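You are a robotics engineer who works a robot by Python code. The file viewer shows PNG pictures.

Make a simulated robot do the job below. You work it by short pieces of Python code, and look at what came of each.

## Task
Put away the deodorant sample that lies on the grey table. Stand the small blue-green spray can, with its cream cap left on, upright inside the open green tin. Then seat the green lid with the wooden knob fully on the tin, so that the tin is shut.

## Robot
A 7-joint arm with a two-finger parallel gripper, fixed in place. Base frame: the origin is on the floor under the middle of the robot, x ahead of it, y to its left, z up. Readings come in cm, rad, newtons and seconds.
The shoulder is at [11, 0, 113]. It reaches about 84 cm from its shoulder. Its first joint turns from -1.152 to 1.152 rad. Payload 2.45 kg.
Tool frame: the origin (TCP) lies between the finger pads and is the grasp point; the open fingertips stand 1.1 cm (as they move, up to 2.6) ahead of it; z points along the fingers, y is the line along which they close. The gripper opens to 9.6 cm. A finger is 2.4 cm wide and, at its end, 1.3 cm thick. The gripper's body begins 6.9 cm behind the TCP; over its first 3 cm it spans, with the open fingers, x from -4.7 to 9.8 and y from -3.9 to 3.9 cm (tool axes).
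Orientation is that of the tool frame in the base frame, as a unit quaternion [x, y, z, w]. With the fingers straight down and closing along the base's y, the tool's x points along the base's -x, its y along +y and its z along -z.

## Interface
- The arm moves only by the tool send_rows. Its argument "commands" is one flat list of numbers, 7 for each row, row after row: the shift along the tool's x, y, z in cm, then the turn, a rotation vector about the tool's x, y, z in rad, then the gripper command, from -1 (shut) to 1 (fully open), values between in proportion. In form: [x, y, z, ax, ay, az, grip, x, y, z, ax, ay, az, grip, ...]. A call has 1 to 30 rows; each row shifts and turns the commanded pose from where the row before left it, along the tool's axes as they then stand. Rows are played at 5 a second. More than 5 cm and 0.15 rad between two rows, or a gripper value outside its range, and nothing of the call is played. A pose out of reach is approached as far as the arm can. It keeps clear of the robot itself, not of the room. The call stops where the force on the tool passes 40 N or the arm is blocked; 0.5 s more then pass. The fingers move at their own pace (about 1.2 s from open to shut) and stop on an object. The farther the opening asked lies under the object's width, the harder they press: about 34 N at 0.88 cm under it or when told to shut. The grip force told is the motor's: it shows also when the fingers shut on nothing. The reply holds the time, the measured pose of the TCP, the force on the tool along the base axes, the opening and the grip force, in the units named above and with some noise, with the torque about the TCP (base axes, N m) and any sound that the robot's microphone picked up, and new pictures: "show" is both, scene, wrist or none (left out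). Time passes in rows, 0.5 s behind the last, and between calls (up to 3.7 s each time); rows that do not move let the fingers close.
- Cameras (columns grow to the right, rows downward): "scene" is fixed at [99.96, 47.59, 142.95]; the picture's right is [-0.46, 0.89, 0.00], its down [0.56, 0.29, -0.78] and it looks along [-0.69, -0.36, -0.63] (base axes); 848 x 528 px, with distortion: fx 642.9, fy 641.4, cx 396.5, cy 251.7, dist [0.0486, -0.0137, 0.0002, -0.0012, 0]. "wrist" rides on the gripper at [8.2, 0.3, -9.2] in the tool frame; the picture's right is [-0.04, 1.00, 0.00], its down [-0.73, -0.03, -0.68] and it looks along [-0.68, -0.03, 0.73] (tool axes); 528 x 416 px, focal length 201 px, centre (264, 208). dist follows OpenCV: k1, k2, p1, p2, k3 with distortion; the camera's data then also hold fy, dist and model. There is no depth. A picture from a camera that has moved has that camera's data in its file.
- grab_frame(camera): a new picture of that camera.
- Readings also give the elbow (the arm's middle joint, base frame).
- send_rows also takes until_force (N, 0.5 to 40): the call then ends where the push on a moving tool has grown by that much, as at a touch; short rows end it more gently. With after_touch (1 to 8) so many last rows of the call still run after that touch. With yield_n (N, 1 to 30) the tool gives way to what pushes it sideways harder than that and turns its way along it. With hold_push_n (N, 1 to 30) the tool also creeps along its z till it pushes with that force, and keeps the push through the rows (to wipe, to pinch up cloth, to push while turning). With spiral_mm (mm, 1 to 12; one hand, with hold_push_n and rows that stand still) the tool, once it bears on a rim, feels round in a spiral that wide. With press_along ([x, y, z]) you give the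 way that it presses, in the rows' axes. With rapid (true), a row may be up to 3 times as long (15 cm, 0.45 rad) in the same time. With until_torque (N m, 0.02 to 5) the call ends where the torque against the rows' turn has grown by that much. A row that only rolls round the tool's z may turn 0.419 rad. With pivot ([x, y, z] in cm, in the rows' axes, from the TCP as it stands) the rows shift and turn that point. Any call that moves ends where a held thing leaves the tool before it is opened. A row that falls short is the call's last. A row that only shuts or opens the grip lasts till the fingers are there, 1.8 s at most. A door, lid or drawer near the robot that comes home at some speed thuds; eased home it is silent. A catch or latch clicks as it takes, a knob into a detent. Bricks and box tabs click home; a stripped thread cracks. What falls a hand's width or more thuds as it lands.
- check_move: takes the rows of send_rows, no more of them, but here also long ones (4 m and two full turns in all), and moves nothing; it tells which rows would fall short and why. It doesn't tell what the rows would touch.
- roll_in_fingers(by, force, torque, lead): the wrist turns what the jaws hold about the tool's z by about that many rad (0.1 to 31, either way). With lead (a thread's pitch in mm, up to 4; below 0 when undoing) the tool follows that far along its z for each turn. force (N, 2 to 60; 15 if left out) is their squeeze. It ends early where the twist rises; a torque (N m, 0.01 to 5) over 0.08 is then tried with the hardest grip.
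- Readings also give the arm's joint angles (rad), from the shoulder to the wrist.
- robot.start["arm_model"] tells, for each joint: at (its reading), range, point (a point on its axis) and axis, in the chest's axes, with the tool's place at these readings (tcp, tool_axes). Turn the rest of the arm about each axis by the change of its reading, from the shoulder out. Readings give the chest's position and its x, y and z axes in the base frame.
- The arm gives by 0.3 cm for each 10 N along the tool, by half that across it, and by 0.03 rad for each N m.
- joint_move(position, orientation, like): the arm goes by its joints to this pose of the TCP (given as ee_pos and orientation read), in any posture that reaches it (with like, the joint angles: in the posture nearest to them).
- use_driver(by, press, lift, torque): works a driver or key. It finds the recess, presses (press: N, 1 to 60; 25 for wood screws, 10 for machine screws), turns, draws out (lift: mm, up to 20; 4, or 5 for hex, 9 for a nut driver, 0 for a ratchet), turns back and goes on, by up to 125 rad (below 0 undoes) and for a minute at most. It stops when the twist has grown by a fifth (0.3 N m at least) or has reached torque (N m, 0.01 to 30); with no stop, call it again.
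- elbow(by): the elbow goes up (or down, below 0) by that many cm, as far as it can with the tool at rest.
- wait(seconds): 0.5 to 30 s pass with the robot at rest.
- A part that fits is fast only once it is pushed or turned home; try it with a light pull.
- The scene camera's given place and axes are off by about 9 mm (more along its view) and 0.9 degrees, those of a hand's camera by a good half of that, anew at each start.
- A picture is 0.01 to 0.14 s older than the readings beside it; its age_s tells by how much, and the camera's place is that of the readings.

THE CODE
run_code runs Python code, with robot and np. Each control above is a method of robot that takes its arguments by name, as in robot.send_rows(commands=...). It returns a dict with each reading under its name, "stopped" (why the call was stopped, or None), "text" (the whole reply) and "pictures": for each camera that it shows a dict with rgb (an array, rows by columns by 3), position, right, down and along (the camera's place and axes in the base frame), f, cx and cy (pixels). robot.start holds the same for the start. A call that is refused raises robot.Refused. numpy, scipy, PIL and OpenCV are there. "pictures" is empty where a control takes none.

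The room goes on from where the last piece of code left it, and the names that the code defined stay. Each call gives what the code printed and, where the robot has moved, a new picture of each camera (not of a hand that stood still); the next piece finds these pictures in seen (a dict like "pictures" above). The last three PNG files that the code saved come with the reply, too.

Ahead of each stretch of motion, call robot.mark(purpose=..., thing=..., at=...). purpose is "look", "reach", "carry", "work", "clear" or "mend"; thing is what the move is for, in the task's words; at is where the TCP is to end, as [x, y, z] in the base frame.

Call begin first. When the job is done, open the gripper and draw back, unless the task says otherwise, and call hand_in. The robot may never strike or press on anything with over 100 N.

Request:
begin()

```text
The code runs in /workdir/runs/start0.
t: 0.0
ee_pos: [29.73, 30.59, 115.72]
orientation: [0.0, 1.0, 0.001, 0.0]
ft_force: [0.1, 0.5, 0.4]
moment: [-0.01, 0.03, 0.02]
width: 9.6
grip_force: 0.0
joint angles: [-0.826, 0.131, 0.218, 1.78, -0.03, 1.234, 1.052]
elbow: [15.34, 5.32, 144.56]
chest position: [11.05, -0.04, 113.11]
chest axes: [[1.0, -0.0002, 0.0], [0.0002, 1.0, 0.0], [0.0, 0.0, 1.0]]
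at 0 s; pictures: scene, wrist
```

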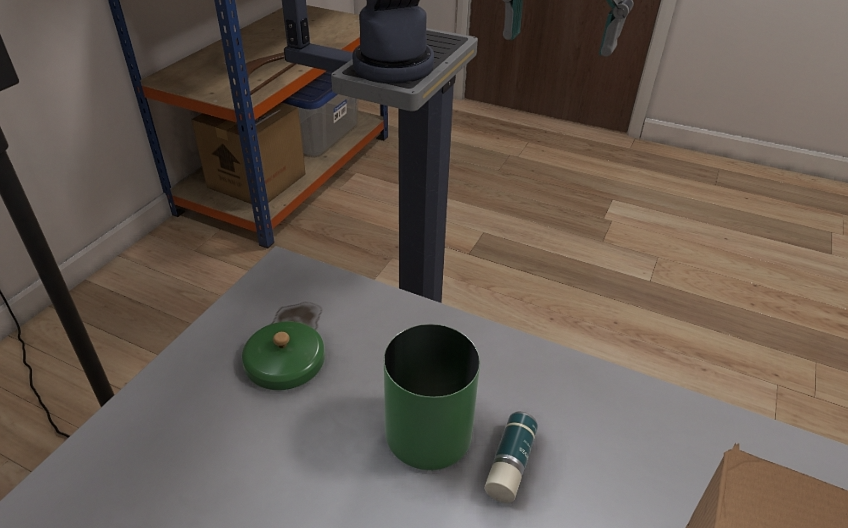

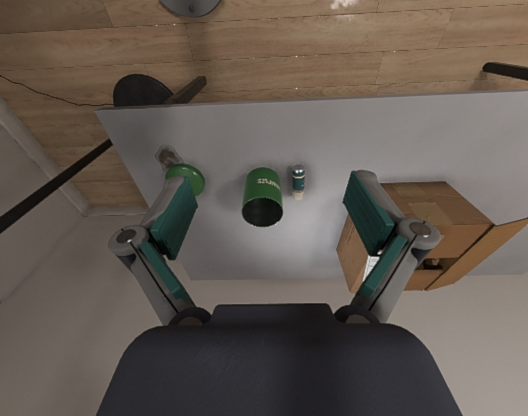

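```python
import json
s=robot.start
for k,v in s.items():
    if k!='pictures': print(k, v)
for c,p in s['pictures'].items():
    print(c,{k:v for k,v in p.items() if k!='rgb'})
from PIL import Image
im=Image.fromarray(s['pictures']['scene']['rgb'])
im.crop((220,280,580,528)).resize((1440,992),Image.LANCZOS).save('a.png')
im=Image.fromarray(s['pictures']['wrist']['rgb'])
im.crop((140,120,340,260)).resize((1400,980),Image.LANCZOS).save('b.png')
```

```text
stopped None
text t: 0.0
ee_pos: [29.73, 30.59, 115.72]
orientation: [0.0, 1.0, 0.001, 0.0]
ft_force: [0.1, 0.5, 0.4]
moment: [-0.01, 0.03, 0.02]
width: 9.6
grip_force: 0.0
joint angles: [-0.826, 0.131, 0.218, 1.78, -0.03, 1.234, 1.052]
elbow: [15.34, 5.32, 144.56]
chest position: [11.05, -0.04, 113.11]
chest axes: [[1.0, -0.0002, 0.0], [0.0002, 1.0, 0.0], [0.0, 0.0, 1.0]]
t 0.0
ee_pos [29.73, 30.59, 115.72]
orientation [0.0, 1.0, 0.001, 0.0]
ft_force [0.1, 0.5, 0.4]
moment [-0.01, 0.03, 0.02]
width 9.6
grip_force 0.0
joint angles [-0.826, 0.131, 0.218, 1.78, -0.03, 1.234, 1.052]
elbow [15.34, 5.32, 144.56]
chest position [11.05, -0.04, 113.11]
chest axes [[1.0, -0.0002, 0.0], [0.0002, 1.0, 0.0], [0.0, 0.0, 1.0]]
arm_model {'at': [-0.82537, 0.13107, 0.21886, 1.78058, -0.03002, 1.23308, 1.05243], 'range': [[-1.11701, 1.11701], [-1.46608, 2.05949], [-2.56563, 2.56563], [0.03491, 2.56563], [-2.86234, 2.86234], [-2.00713, 2.00713], [-3.00197, 3.00197]], 'point': [[0.0, 0.0, -11.6], [0.0, 0.0, 0.0], [0.86, 0.93, 9.59], [4.24, 5.48, 31.61], [9.22, 14.04, 31.08], [18.68, 30.63, 24.37], [18.68, 30.63, 17.87]], 'axis': [[0.0, 0.0, -1.0], [-0.7348, 0.6782, 0.0], [0.0886, 0.096, 0.9914], [-0.8633, 0.5039, 0.0284], [0.4675, 0.8196, -0.3313], [-0.8686, 0.4955, 0.0], [0.0001, 0.0, -1.0]], 'slides': [False, False, False, False, False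, False, False], 'tcp': [18.68, 30.63, 2.71], 'tool_axes': [[-1.0, 0.0001, -0.0001], [0.0001, 1.0, 0.0], [0.0001, 0.0, -1.0]]}
scene {'position': array([ 99.96,  47.59, 142.95]), 'right': array([-0.4601,  0.8879,  0.    ]), 'down': array([ 0.5558,  0.288 , -0.7799]), 'along': array([-0.6924, -0.3588, -0.626 ]), 'f': 642.9, 'cx': 396.5, 'cy': 251.7, 'fy': 641.4, 'dist': array([ 0.0486, -0.0137,  0.0002, -0.0012,  0.    ]), 'model': 'radial', 'age_s': 0.092}
wrist {'position': array([ 21.31,  30.92, 124.89]), 'right': array([ 4.090e-02,  9.992e-01, -4.000e-04]), 'down': array([ 0.7328, -0.0298,  0.6798]), 'along': array([ 0.6792, -0.0282, -0.7334]), 'f': 201.0, 'cx': 264.0, 'cy': 208.0, 'age_s': 0.092}
at 0 s; pictures: a.png, b.png
```

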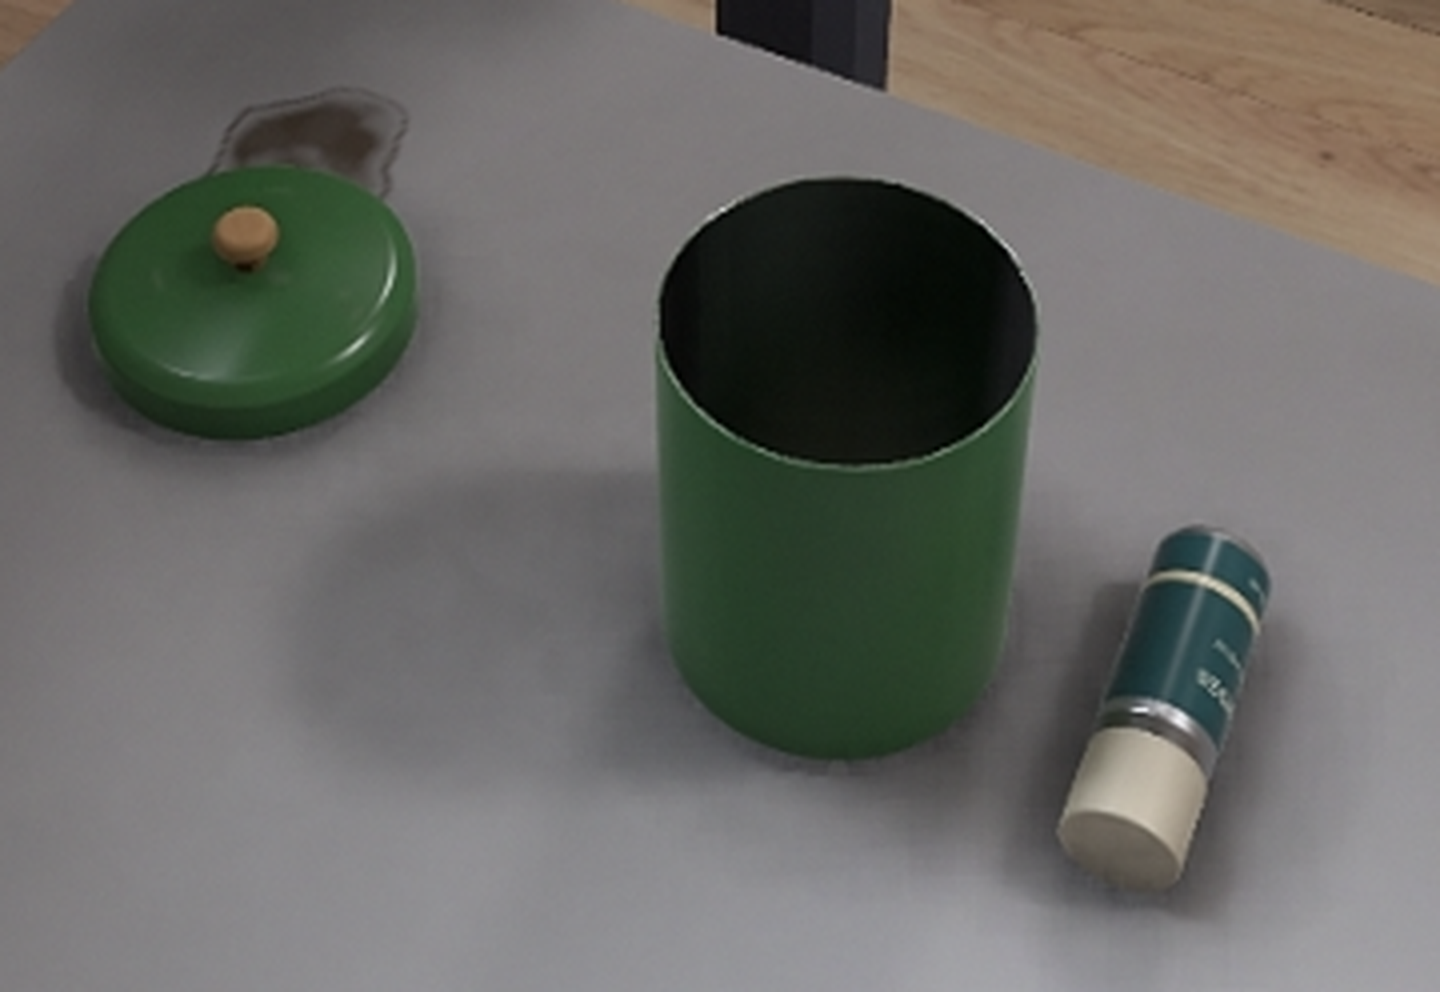

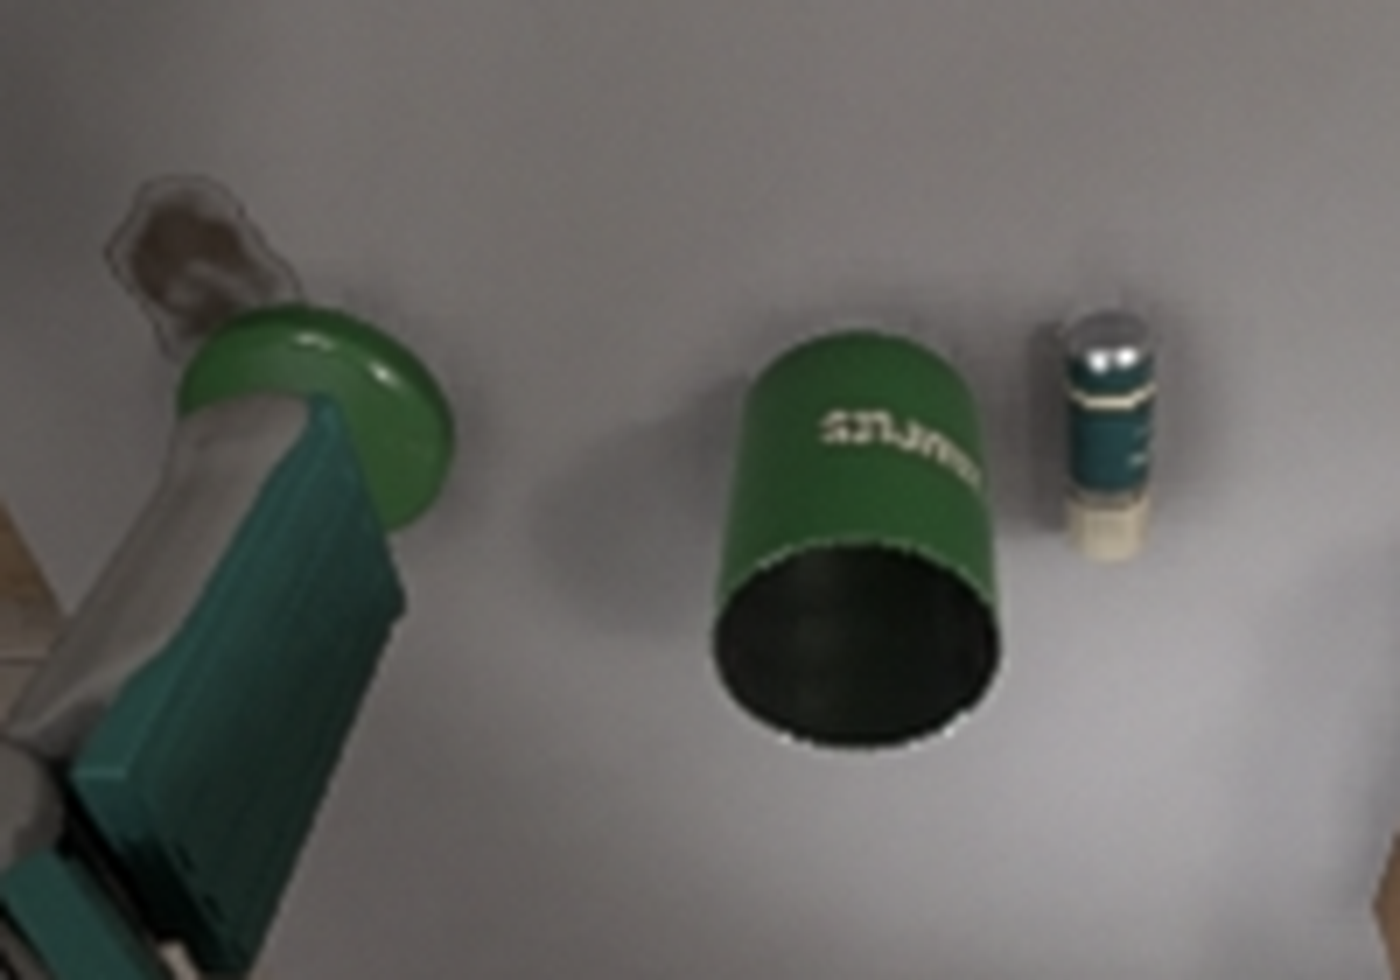

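```python
import cv2
from scipy.spatial.transform import Rotation as Rot
from scipy.optimize import least_squares
def ray(cam,u,v):
    f=cam['f'];fy=cam.get('fy',f)
    if 'dist' in cam:
        K=np.array([[f,0,cam['cx']],[0,fy,cam['cy']],[0,0,1]])
        x,y=cv2.undistortPoints(np.array([[[u,v]]],float),K,np.array(cam['dist'],float))[0,0]
    else:
        x,y=(u-cam['cx'])/f,(v-cam['cy'])/fy
    d=x*np.array(cam['right'])+y*np.array(cam['down'])+np.array(cam['along'])
    return np.array(cam['position'],float),d/np.linalg.norm(d)
def proj(cam,P):
    P=np.atleast_2d(np.array(P,float))-cam['position']
    z=P@cam['along'];x=P@cam['right']/z;y=P@cam['down']/z
    if 'dist' in cam:
        k1,k2,p1,p2,k3=cam['dist'];r2=x*x+y*y;q=1+k1*r2+k2*r2**2+k3*r2**3
        x,y=x*q+2*p1*x*y+p2*(r2+2*x*x),y*q+p1*(r2+2*y*y)+2*p2*x*y
    return np.stack([cam['cx']+cam['f']*x,cam['cy']+cam.get('fy',cam['f'])*y],-1)
def tri(*obs):
    A=np.zeros((3,3));b=np.zeros(3);rs=[]
    for cam,u,v in obs:
        o,d=ray(cam,u,v);M=np.eye(3)-np.outer(d,d);A+=M;b+=M@o;rs.append((o,M))
    p=np.linalg.solve(A,b)
    return p.round(2),[round(float(np.linalg.norm(M@(p-o))),2) for o,M in rs]
def onz(cam,u,v,z):
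    o,d=ray(cam,u,v);return (o+d*(z-o[2])/d[2]).round(2)
S0=s['pictures']['scene'];W0=s['pictures']['wrist']
sc=lambda x,y:(S0,220+x/4-.5,280+y/4-.5)
wr=lambda x,y:(W0,140+x/7-.5,120+y/7-.5)
print('rim',tri(sc(848,322),wr(857,643)))
print('corner',tri((S0,277,246),(W0,96,110)))
print('stain',tri(sc(310,135),wr(190,250)))
print('band',tri(sc(1205,580),wr(1110,403)))
print('cap/neck',tri(sc(1160,735),wr(1108,508)))
im=Image.fromarray(S0['rgb']);im.resize((1696,1056),Image.LANCZOS).save('a.png')
im=Image.fromarray(W0['rgb']);im.resize((1584,1248),Image.LANCZOS).save('b.png')
```

```text
rim (array([55.6 , 28.97, 89.07]), [0.01, 0.01])
corner (array([34.5 , -8.3 , 76.45]), [0.47, 0.47])
stain (array([46.23,  3.68, 76.51]), [0.42, 0.42])
band (array([52.17, 38.99, 79.73]), [0.22, 0.22])
cap/neck (array([57.49, 39.43, 79.46]), [0.31, 0.31])
at 0 s; pictures: a.png, b.png
```

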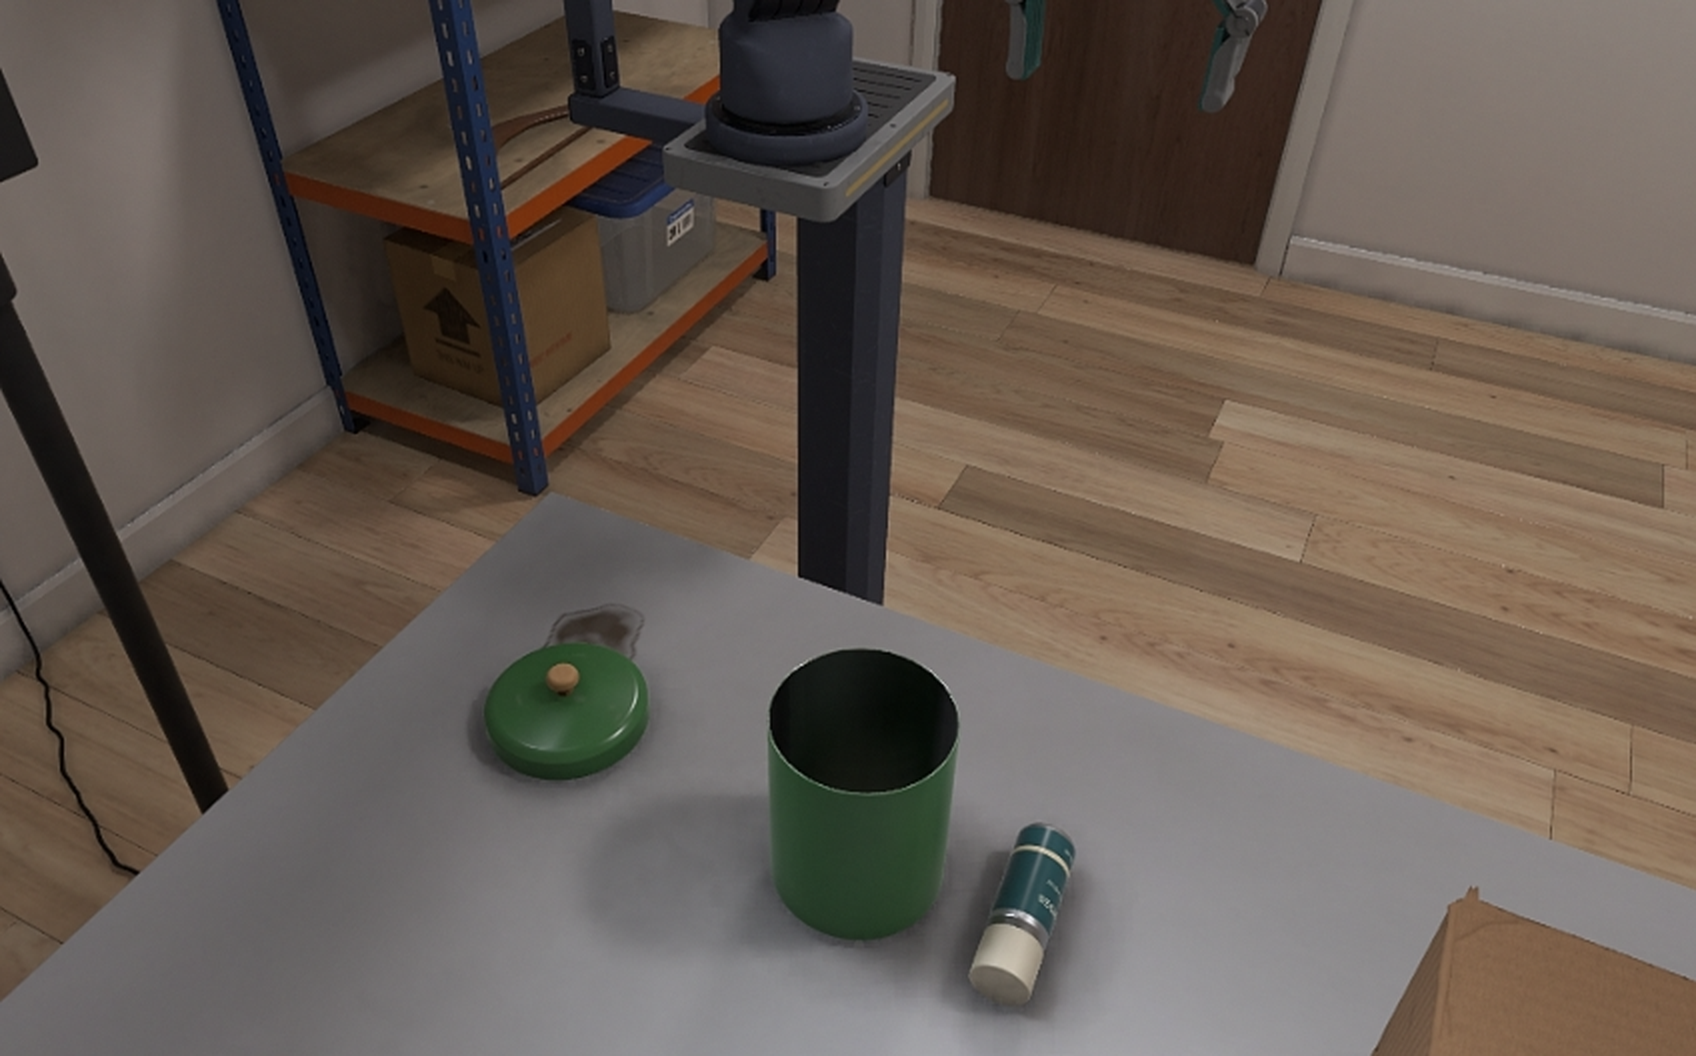

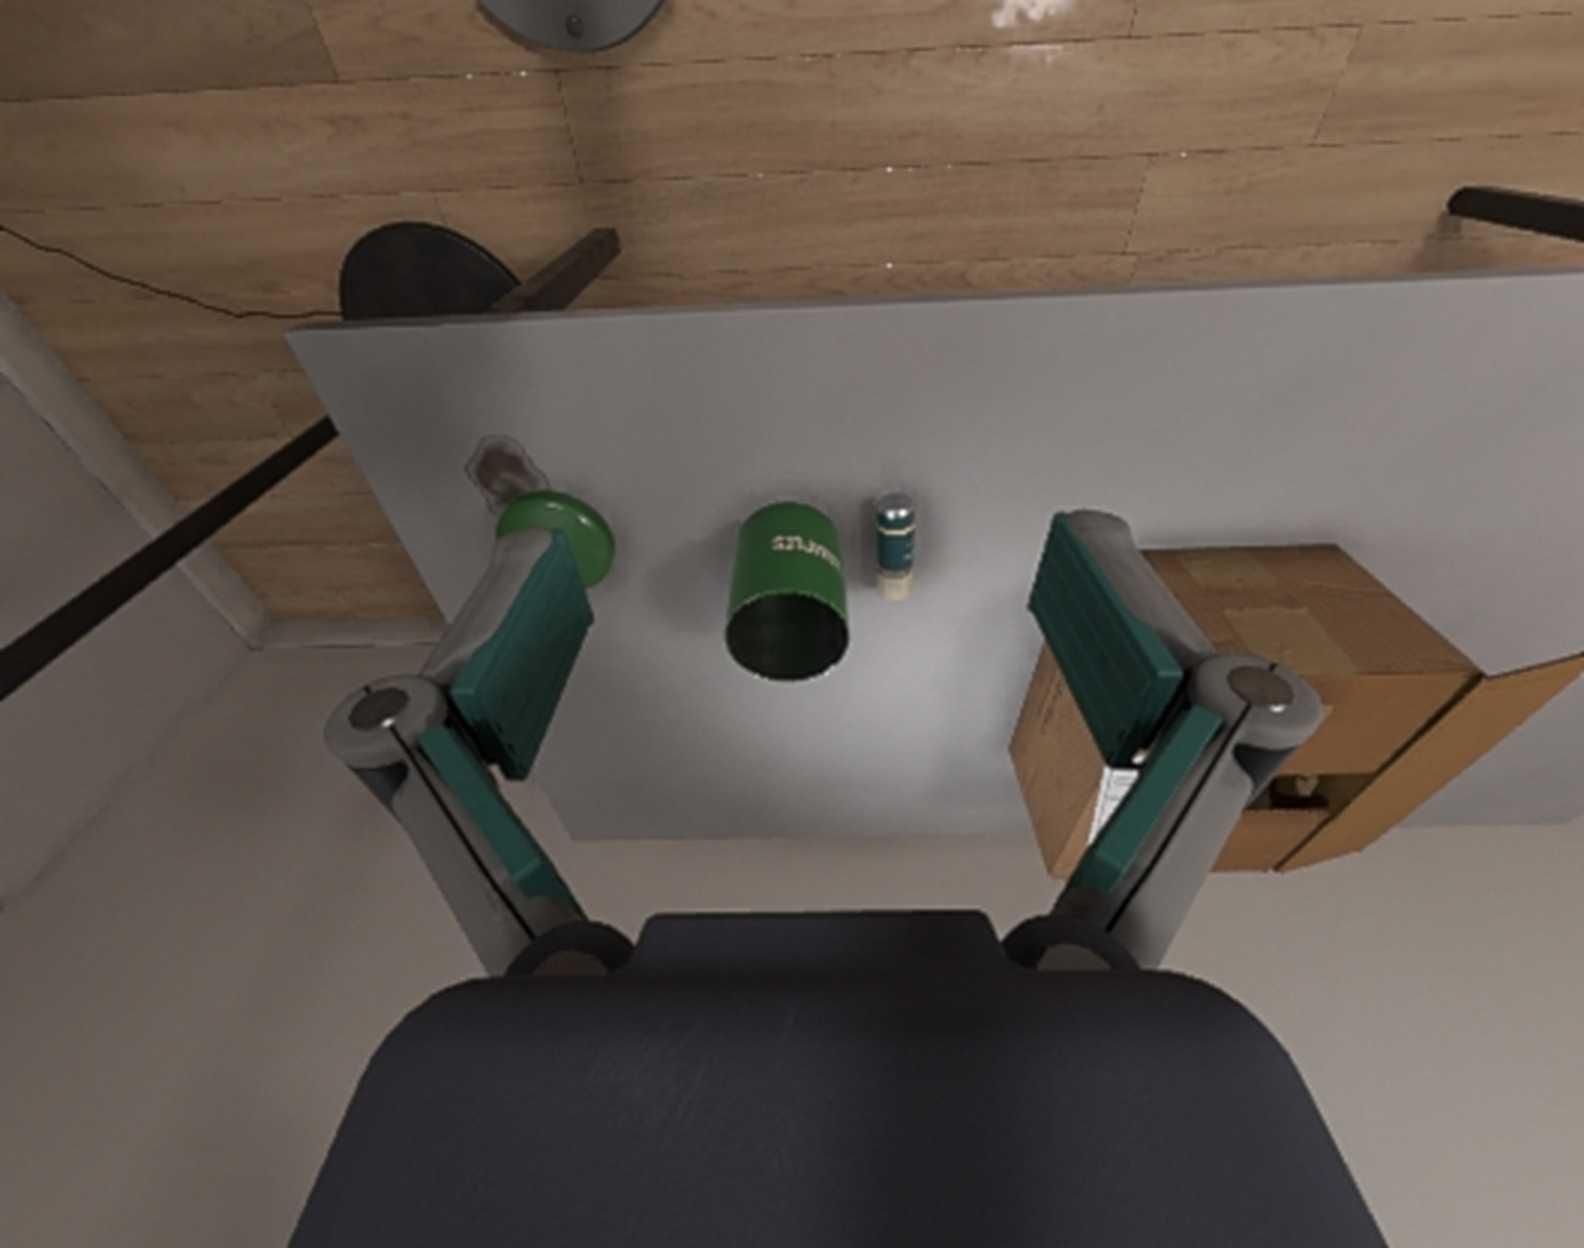

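```python
def circ(c,r,n=(0,0,1),N=120):
    n=np.array(n,float);n/=np.linalg.norm(n)
    a=np.cross(n,[1,0,0] if abs(n[0])<.9 else [0,1,0]);a/=np.linalg.norm(a);b=np.cross(n,a)
    t=np.linspace(0,2*np.pi,N)
    return np.array(c)+r*(np.outer(np.cos(t),a)+np.outer(np.sin(t),b))
def dcirc(obs,c,r,n=(0,0,1)):
    out=[]
    C=circ(c,r,n,1500)
    cache={}
    for cam,u,v in obs:
        if id(cam) not in cache: cache[id(cam)]=proj(cam,C)
        out.append(np.min(np.linalg.norm(cache[id(cam)]-[u,v],axis=1)))
    return np.array(out)
rimS=[sc(*p) for p in [(658,320),(720,210),(835,177),(950,205),(1020,272),(1037,330),(1000,410),(940,452),(860,467),(780,455),(700,408)]]
rimW=[wr(*p) for p in [(714,645),(745,585),(800,550),(860,540),(940,560),(998,640),(955,725),(860,748),(785,735),(735,695)]]
botS=[sc(*p) for p in [(680,672),(720,720),(780,750),(840,759),(900,750),(960,715),(995,668)]]
botW=[wr(*p) for p in [(760,375),(800,343),(860,331),(920,343),(962,380)]]
def res(p):
    return np.r_[dcirc(rimS+rimW,p[:3],p[3]),dcirc(botS+botW,[p[0],p[1],p[4]],p[3])]
r=least_squares(res,[55.6,29,89,5.3,76.3],diff_step=1e-3);print(r.x,r.fun.round(1))
for z in (75,75.5,76,76.5):
    def res(p):
        return np.r_[dcirc(rimS,p[:3],p[3]),dcirc(botS,[p[0],p[1],z],p[3])]
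    r=least_squares(res,[55.6,29,89,5.3],diff_step=1e-3);print('S',z,r.x.round(2),r.cost)
    def res(p):
        return np.r_[dcirc(rimW,p[:3],p[3]),dcirc(botW,[p[0],p[1],z],p[3])]
    r=least_squares(res,[55.6,29,89,5.3],diff_step=1e-3);print('W',z,r.x.round(2),r.cost)
for z in (77,77.5,78):
    print(z,'cap end',onz(*sc(1120,850),z),'capL/R',onz(*sc(1058,835),z),onz(*sc(1184,868),z),'bottom',onz(*sc(1213,565),z),onz(*wr(1110,342),z), 'cap W', onz(*wr(1108,538),z))
for z in (79,80,81): print('knob',onz(*sc(245,232),z))
lidB=[sc(*p) for p in [(105,375),(150,415),(230,438),(300,428),(370,390),(410,340)]]
r=least_squares(lambda p:dcirc(lidB,[p[0],p[1],76],p[2]),[53,7,5.5],diff_step=1e-3);print(r.x,r.fun)
print('box',tri((S0,737,447),(W0,(1035)/3,700/3)), onz(W0,1142/3,549/3,76),onz(W0,1337/3,545/3,76),onz(W0,1009/3,748/3,76))
```

```text
[55.74337078 28.97845447 89.52368746  5.17460202 76.29378208] [0.1 0.8 0.9 0.4 0.2 0.2 0.4 0.3 0.2 0.2 0.1 0.7 0.8 0.1 0.2 0.  0.9 0.3
 0.8 0.7 1.1 0.  0.3 0.1 0.1 0.2 0.1 0.5 0.6 0.5 0.5 0.3 0.6]
S 75 [54.87 28.6  88.51  5.31] 0.6262284081661774
W 75 [56.65 28.97 88.45  5.16] 0.40690325695904833
S 75.5 [55.19 28.73 88.89  5.27] 0.6400139768286999
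W 75.5 [56.3  28.99 88.82  5.1 ] 0.4075817646281438
S 76 [55.52 28.87 89.3   5.24] 0.6354153402004599
W 76 [55.94 29.01 89.18  5.05] 0.4079589115003945
S 76.5 [55.8  28.99 89.61  5.22] 1.0444264383109907
W 76.5 [55.59 29.03 89.55  5.  ] 0.40796471688324154
77 cap end [59.72 39.65 77.  ] capL/R [60.09 37.96 77.  ] [59.4 41.4 77. ] bottom [49.41 38.89 77.  ] [51.21 39.04 77.  ] cap W [61.19 39.69 77.  ]
77.5 cap end [60.02 39.71 77.5 ] capL/R [60.39 38.03 77.5 ] [59.71 41.44 77.5 ] bottom [49.8  38.95 77.5 ] [50.9  38.95 77.5 ] cap W [60.78 39.6  77.5 ]
78 cap end [60.33 39.77 78.  ] capL/R [60.7 38.1 78. ] [60.02 41.49 78.  ] bottom [50.18 39.02 78.  ] [50.58 38.87 78.  ] cap W [60.36 39.5  78.  ]
knob [53.03  5.56 79.  ]
knob [53.77  6.22 80.  ]
knob [54.5   6.88 81.  ]
[53.62261909  6.15514377  5.52340128] [0.1322176  0.47213697 0.29572842 0.25059823 0.09104154 0.11456012]
box (array([59.23, 53.53, 94.75]), [4.78, 4.78]) [57.87 64.11 76.  ] [58.16 83.14 76.  ] [90.86 57.7  76.  ]
at 0 s; pictures: none, as the robot has not moved
```

```python
def pose(r): return np.array(r['ee_pos'],float),Rot.from_quat(r['orientation'])
p0,R0=pose(s)
def toolpt(cam,p,R,u,v,x):
    o,d=ray(cam,u,v);o=R.inv().apply(o-p);d=R.inv().apply(d)
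    return (o+d*(x-o[0])/d[0]).round(2)
for nm,(u,v),x in [('pinL',(378,708),1.3),('pinR',(1260,686),1.3),('outL',(324,735),1.2),('outR',(1323,708),1.2),('tipL near',(558,531),1.1),('tipL far',(593,617),-1.1),('tipR near',(1058,514),1.1),('tipR far',(1029,603),-1.1),('padbackL near',(472,692),1.1),('padbackL far',(527,778),-1.1),('padbackR near',(1160,675),1.1),('padbackR far',(1108,765),-1.1),('baseL',(565,975),1.3),('baseR',(1072,965),1.3),('linkoutL',(490,975),1.0),('linkoutR',(1165,965),1.0)]:
    print(nm,toolpt(W0,p0,R0,u/3-.5,v/3-.5,x))
print(proj(S0,p0+R0.apply([[0,-5.4,1.1],[0,5.4,1.1]])))
print('edge',onz(W0,96,110.5,76.2),onz(W0,300,102,76.2),onz(W0,520,93,76.2),onz(S0,440,302,76.2),onz(S0,776,420,76.2))
im=Image.fromarray(S0['rgb']);im.crop((480,0,660,80)).resize((1440,640),Image.LANCZOS).save('a.png')
AM=s['arm_model'];chest=np.array(s['chest position'])
def fk(q):
    R=Rot.identity();t=np.zeros(3);pts=[]
    for i in range(7):
        pt=np.array(AM['point'][i]);ax=np.array(AM['axis'][i]);ax=ax/np.linalg.norm(ax)
        pts.append(R.apply(pt)+t+chest)
        Ri=Rot.from_rotvec(ax*(q[i]-AM['at'][i]));ti=pt-Ri.apply(pt)
        t=R.apply(ti)+t;R=R*Ri
    return R.apply(AM['tcp'])+t+chest,R*Rot.from_matrix(np.array(AM['tool_axes']).T),np.array(pts)
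def ori(yaw,pitch=0,lean=0):
    # yaw: azimuth of tool x when pointing down; pitch: tool z raised toward that azimuth; lean about tool x
    B=Rot.from_matrix(np.array([[1,0,0],[0,-1,0],[0,0,-1]]).T)
    return Rot.from_euler('z',yaw,degrees=True)*Rot.from_euler('y',-pitch,degrees=True)*B*Rot.from_euler('x',lean,degrees=True)
def torows(p,R,seq):
    rows=[]
    for q,Q,g in seq:
        q=np.array(q,float)
        rows.append(np.r_[R.inv().apply(q-p),(R.inv()*Q).as_rotvec(),g]);p,R=q,Q
    return np.array(rows)
def chk(p,R,seq):
    r=robot.check_move(commands=torows(p,R,seq).ravel().tolist());print(r['text']);return r
for yaw,P in [(4,(43,41)),(20,(43,42)),(-15,(43,42))]:
    seq=[((42,35,108),ori(272),0),((55.5,39.5,98),ori(4),0),((55.5,39.5,79),ori(4),0),((54,40.5,86),ori(4),0),((48,42,88),ori((4+yaw)/2,45),0),((*P,85),ori(yaw,90),0),((*P,81.5),ori(yaw,90),0),((*P,84),ori(yaw,45),0),((P[0]+1,P[1],85),ori(yaw,0),0),((P[0]+1,P[1],101),ori(yaw,0),0),((55.7,29,101),ori(yaw,0),0),((55.7,29,85),ori(yaw,0),0),((55.7,29,97),ori(yaw,0),0),((53.7,6.2,92),ori(yaw-30,0),0),((53.7,6.2,81),ori(yaw-30,0),0)]
    r=chk(p0,R0,seq)
print(r.keys())
```

```text
pinL [ 1.3  -6.49 -3.12]
pinR [ 1.3   7.07 -3.11]
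outL [ 1.2  -7.17 -3.54]
outR [ 1.2   7.82 -3.48]
tipL near [ 1.1  -5.2   2.03]
tipL far [-1.1  -4.9   1.61]
tipR near [1.1  5.74 2.04]
tipR far [-1.1   5.5   1.66]
padbackL near [ 1.1  -5.26 -2.65]
padbackL far [-1.1  -5.03 -2.87]
padbackR near [ 1.1   5.86 -2.67]
padbackR far [-1.1   5.65 -2.85]
baseL [ 1.3  -2.43 -6.96]
baseR [ 1.3   3.01 -6.91]
linkoutL [ 1.   -3.41 -6.85]
linkoutR [ 1.    4.13 -6.83]
[[504.349056    49.06907657]
 [598.56895178  65.81474999]]
edge [34.57 -7.97 76.2 ] [34.69 38.34 76.2 ] [34.84 85.62 76.2 ] [33.91 20.76 76.2 ] [34.09 66.29 76.2 ]
every row is in reach
every row is in reach
every row is in reach
dict_keys(['stopped', 'text', 'every row is in reach', 'pictures'])
at 0 s; pictures: scene, wrist, a.png
```

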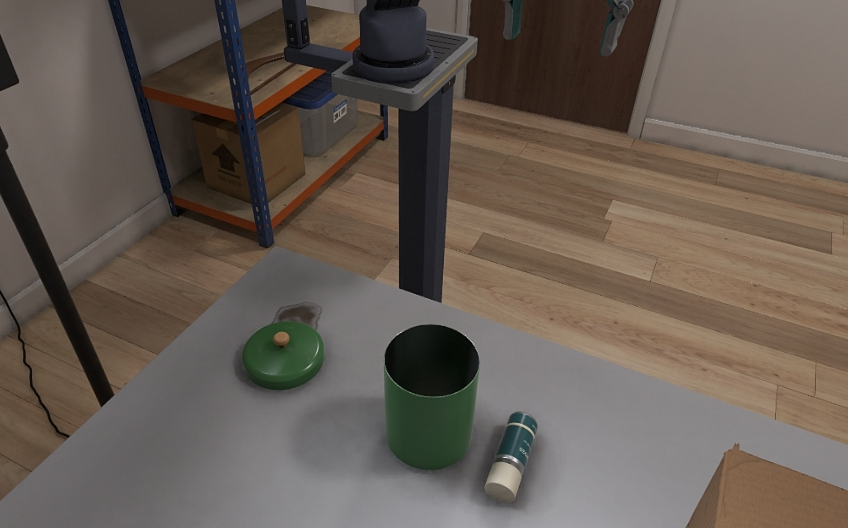

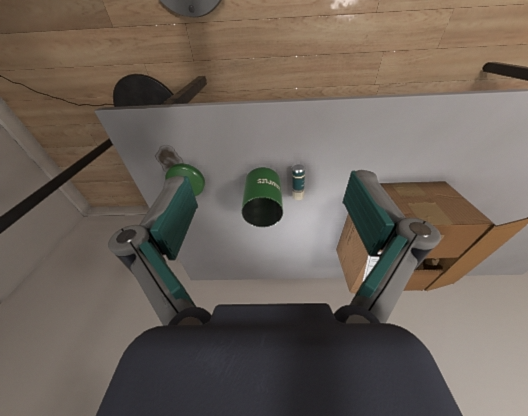

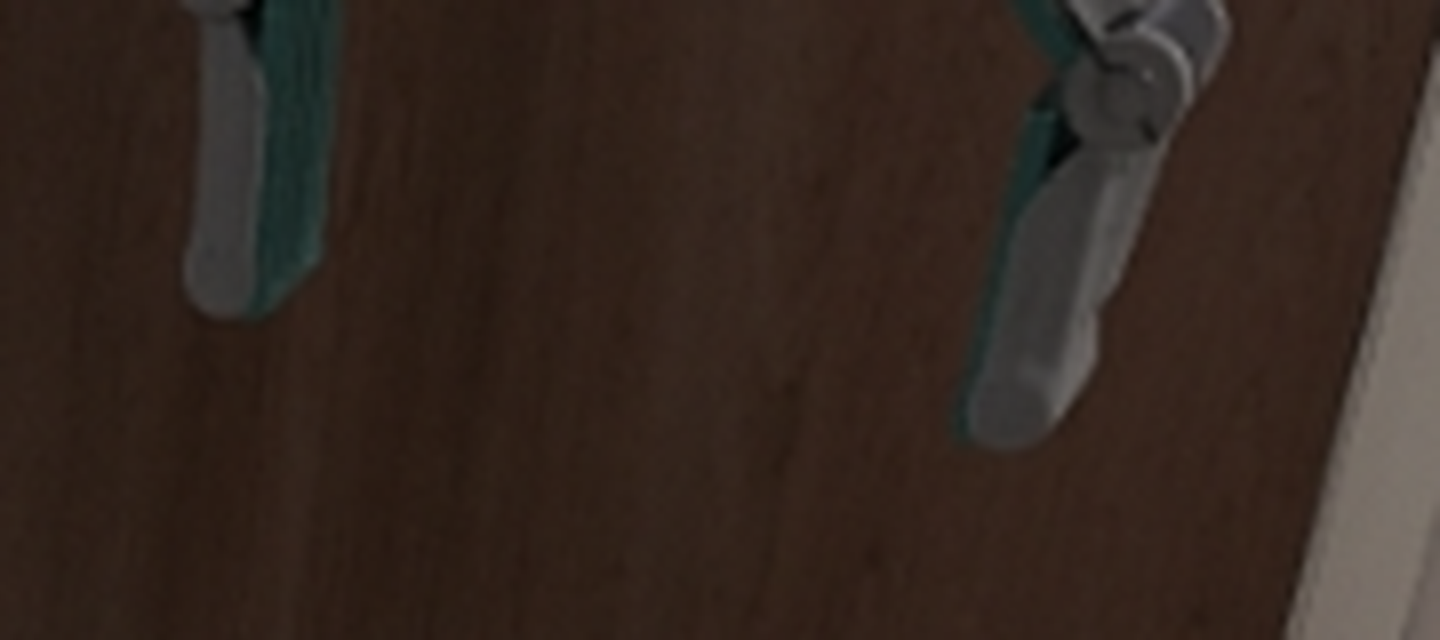

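```python
from scipy.spatial.transform import Slerp
from scipy.interpolate import PchipInterpolator
G=lambda w: float(np.clip(w/4.8-1,-1,1))
def ease(n,a=0.2):
    t=np.linspace(0,1,2001);v=np.minimum(1,np.minimum(t/a,(1-t)/a));c=np.cumsum(v);c/=c[-1]
    return np.interp(np.arange(1,n+1)/n,t,c)
cmd=[p0.copy(),R0]
log=[]
def play(seq,**kw):
    rows=torows(cmd[0],cmd[1],seq)
    assert np.linalg.norm(rows[:,:3],axis=1).max()<5 and np.linalg.norm(rows[:,3:6],axis=1).max()<0.15,(np.linalg.norm(rows[:,:3],axis=1).max(),np.linalg.norm(rows[:,3:6],axis=1).max())
    r=robot.send_rows(commands=rows.ravel().tolist(),**kw)
    print(r['text']);log.append(r)
    if r['stopped']: cmd[0],cmd[1]=pose(r)
    else: cmd[0],cmd[1]=np.array(seq[-1][0],float),seq[-1][1]
    return r
def avg(cam,n=6):
    fs=[robot.grab_frame(camera=cam) for i in range(n)]
    c=dict(fs[-1]['pictures'][cam]);c['rgb']=np.mean([f['pictures'][cam]['rgb'] for f in fs],0).round().astype(np.uint8)
    return c
S0a=avg('scene');W0a=avg('wrist')
print({k:v for k,v in W0a.items() if k!='rgb'})
tgt=np.array([55.3,39.5,95.5])
seq=[]
for u in ease(27,0.18):
    P=(1-u)**2*p0+2*u*(1-u)*np.array([50,38,111])+u*u*tgt
    seq.append((P,ori(180+184*u),G(9.6+(5.0-9.6)*min(1,u*1.3))))
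chk(*cmd,seq)
robot.mark(purpose='reach',thing='blue-green spray can',at=[55.3,39.4,79.2])
r1=play(seq)
S1=avg('scene');W1=avg('wrist')
Image.fromarray(W1['rgb']).resize((1584,1248),Image.LANCZOS).save('b.png')
Image.fromarray(S1['rgb']).crop((360,120,680,528)).resize((960,1224),Image.LANCZOS).save('a.png')
```

```text
{'position': array([ 21.31,  30.92, 124.89]), 'right': array([ 4.090e-02,  9.992e-01, -4.000e-04]), 'down': array([ 0.7328, -0.0298,  0.6798]), 'along': array([ 0.6792, -0.0282, -0.7334]), 'f': 201.0, 'cx': 264.0, 'cy': 208.0, 'age_s': 0.092}
every row is in reach
t: 5.9
ee_pos: [55.27, 39.4, 95.45]
orientation: [0.999, 0.032, 0.0, 0.001]
ft_force: [0.1, -0.3, -0.4]
moment: [-0.01, 0.02, -0.03]
width: 5.17
grip_force: 0.0
joint angles: [-0.517, 1.192, 0.616, 0.773, -0.593, 1.306, -2.258]
elbow: [36.86, 16.72, 122.68]
joints allow a turn about the tool's z of: [5.585, -0.873]
chest position: [11.05, -0.04, 113.11]
chest axes: [[1.0, 0.0, 0.0], [0.0, 1.0, 0.0], [0.0, 0.0, 1.0]]
at 6 s; pictures: scene, wrist, b.png, a.png
```

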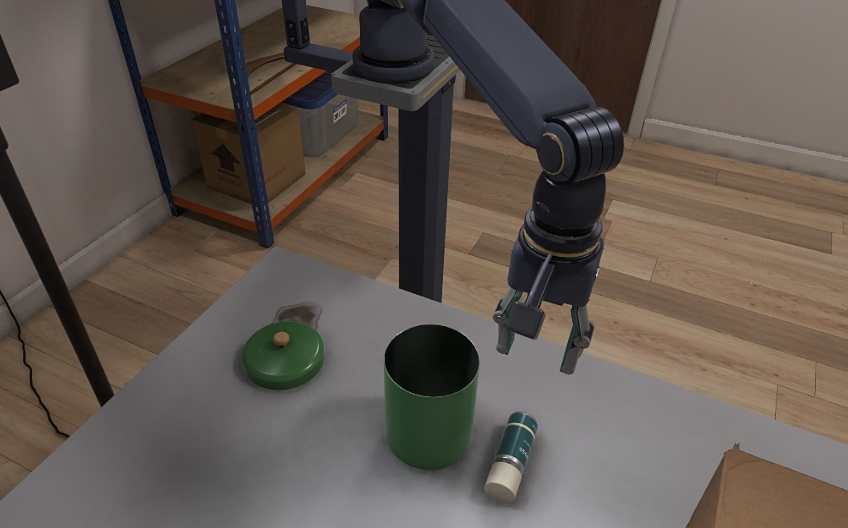

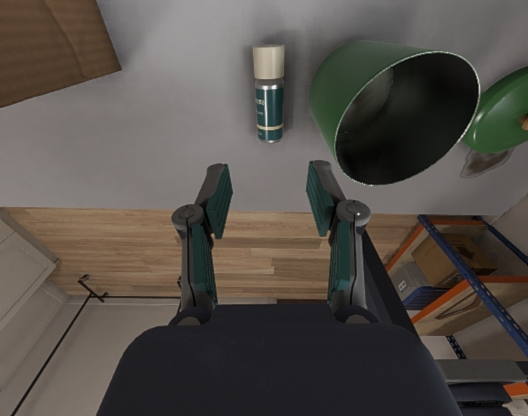

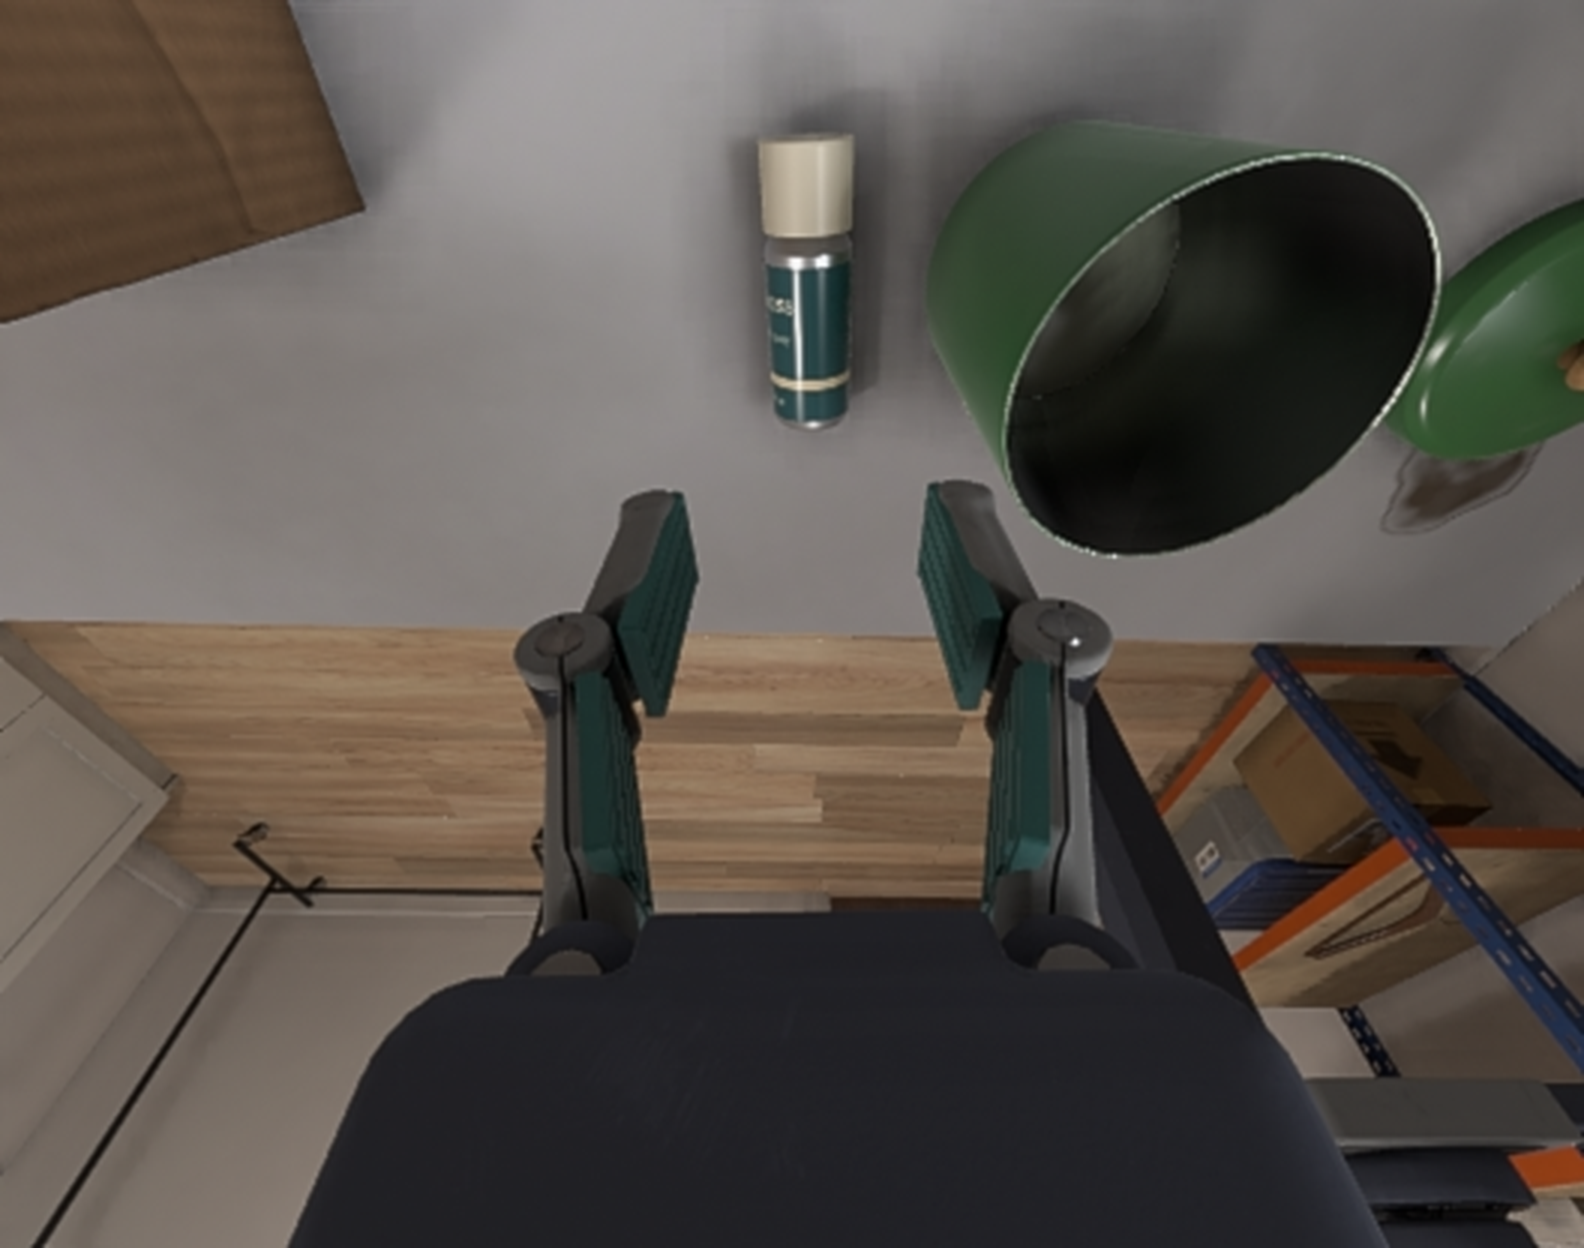

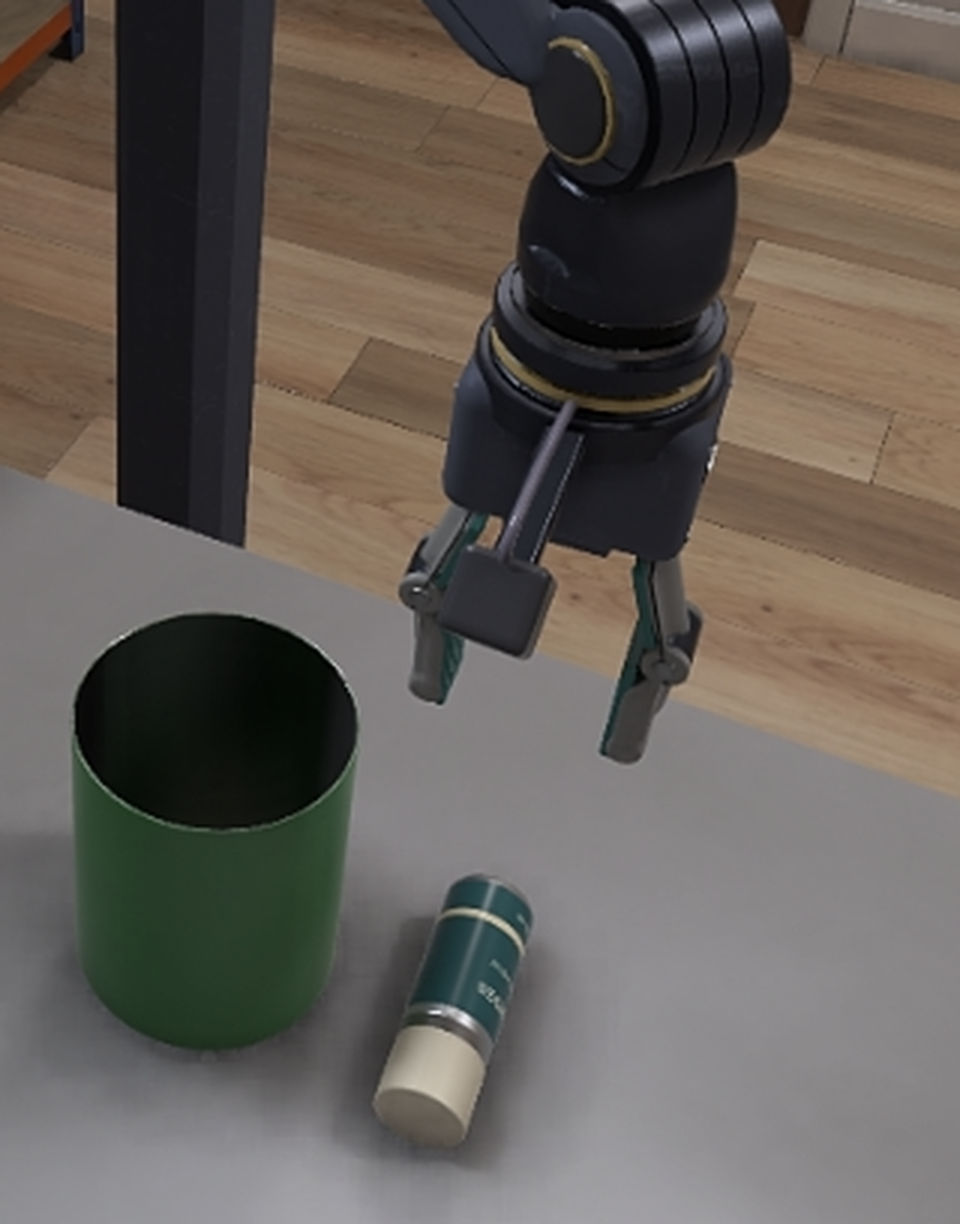

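```python
def crop(cam,box,k,name,pts=None,gam=1.0):
    a=cam['rgb']
    if gam!=1: a=(255*(a/255.)**gam).astype(np.uint8)
    im=np.array(Image.fromarray(a).crop(box).resize(((box[2]-box[0])*k,(box[3]-box[1])*k),Image.BICUBIC))
    if pts is not None:
        for u,v in pts:
            if abs(u)<5000 and abs(v)<5000: cv2.circle(im,(int(round((u+.5-box[0])*k)),int(round((v+.5-box[1])*k))),1,(255,0,0),-1)
    Image.fromarray(im).save(name)
crop(S1,(480,270,610,390),10,'a.png',gam=.7)
crop(W1,(160,30,380,250),6,'b.png',gam=.8)
crop(S0a,(470,400,550,510),12,'c.png',gam=.8)
print({k:v for k,v in W1.items() if k!='rgb'})
```

```text
{'position': array([ 63.39,  39.8 , 104.57]), 'right': array([ 0.026 , -0.9997,  0.0045]), 'down': array([-0.7346, -0.016 ,  0.6784]), 'along': array([-0.6781, -0.021 , -0.7347]), 'f': 201.0, 'cx': 264.0, 'cy': 208.0, 'age_s': 0.113}
at 6 s; pictures: a.png, b.png, c.png
```

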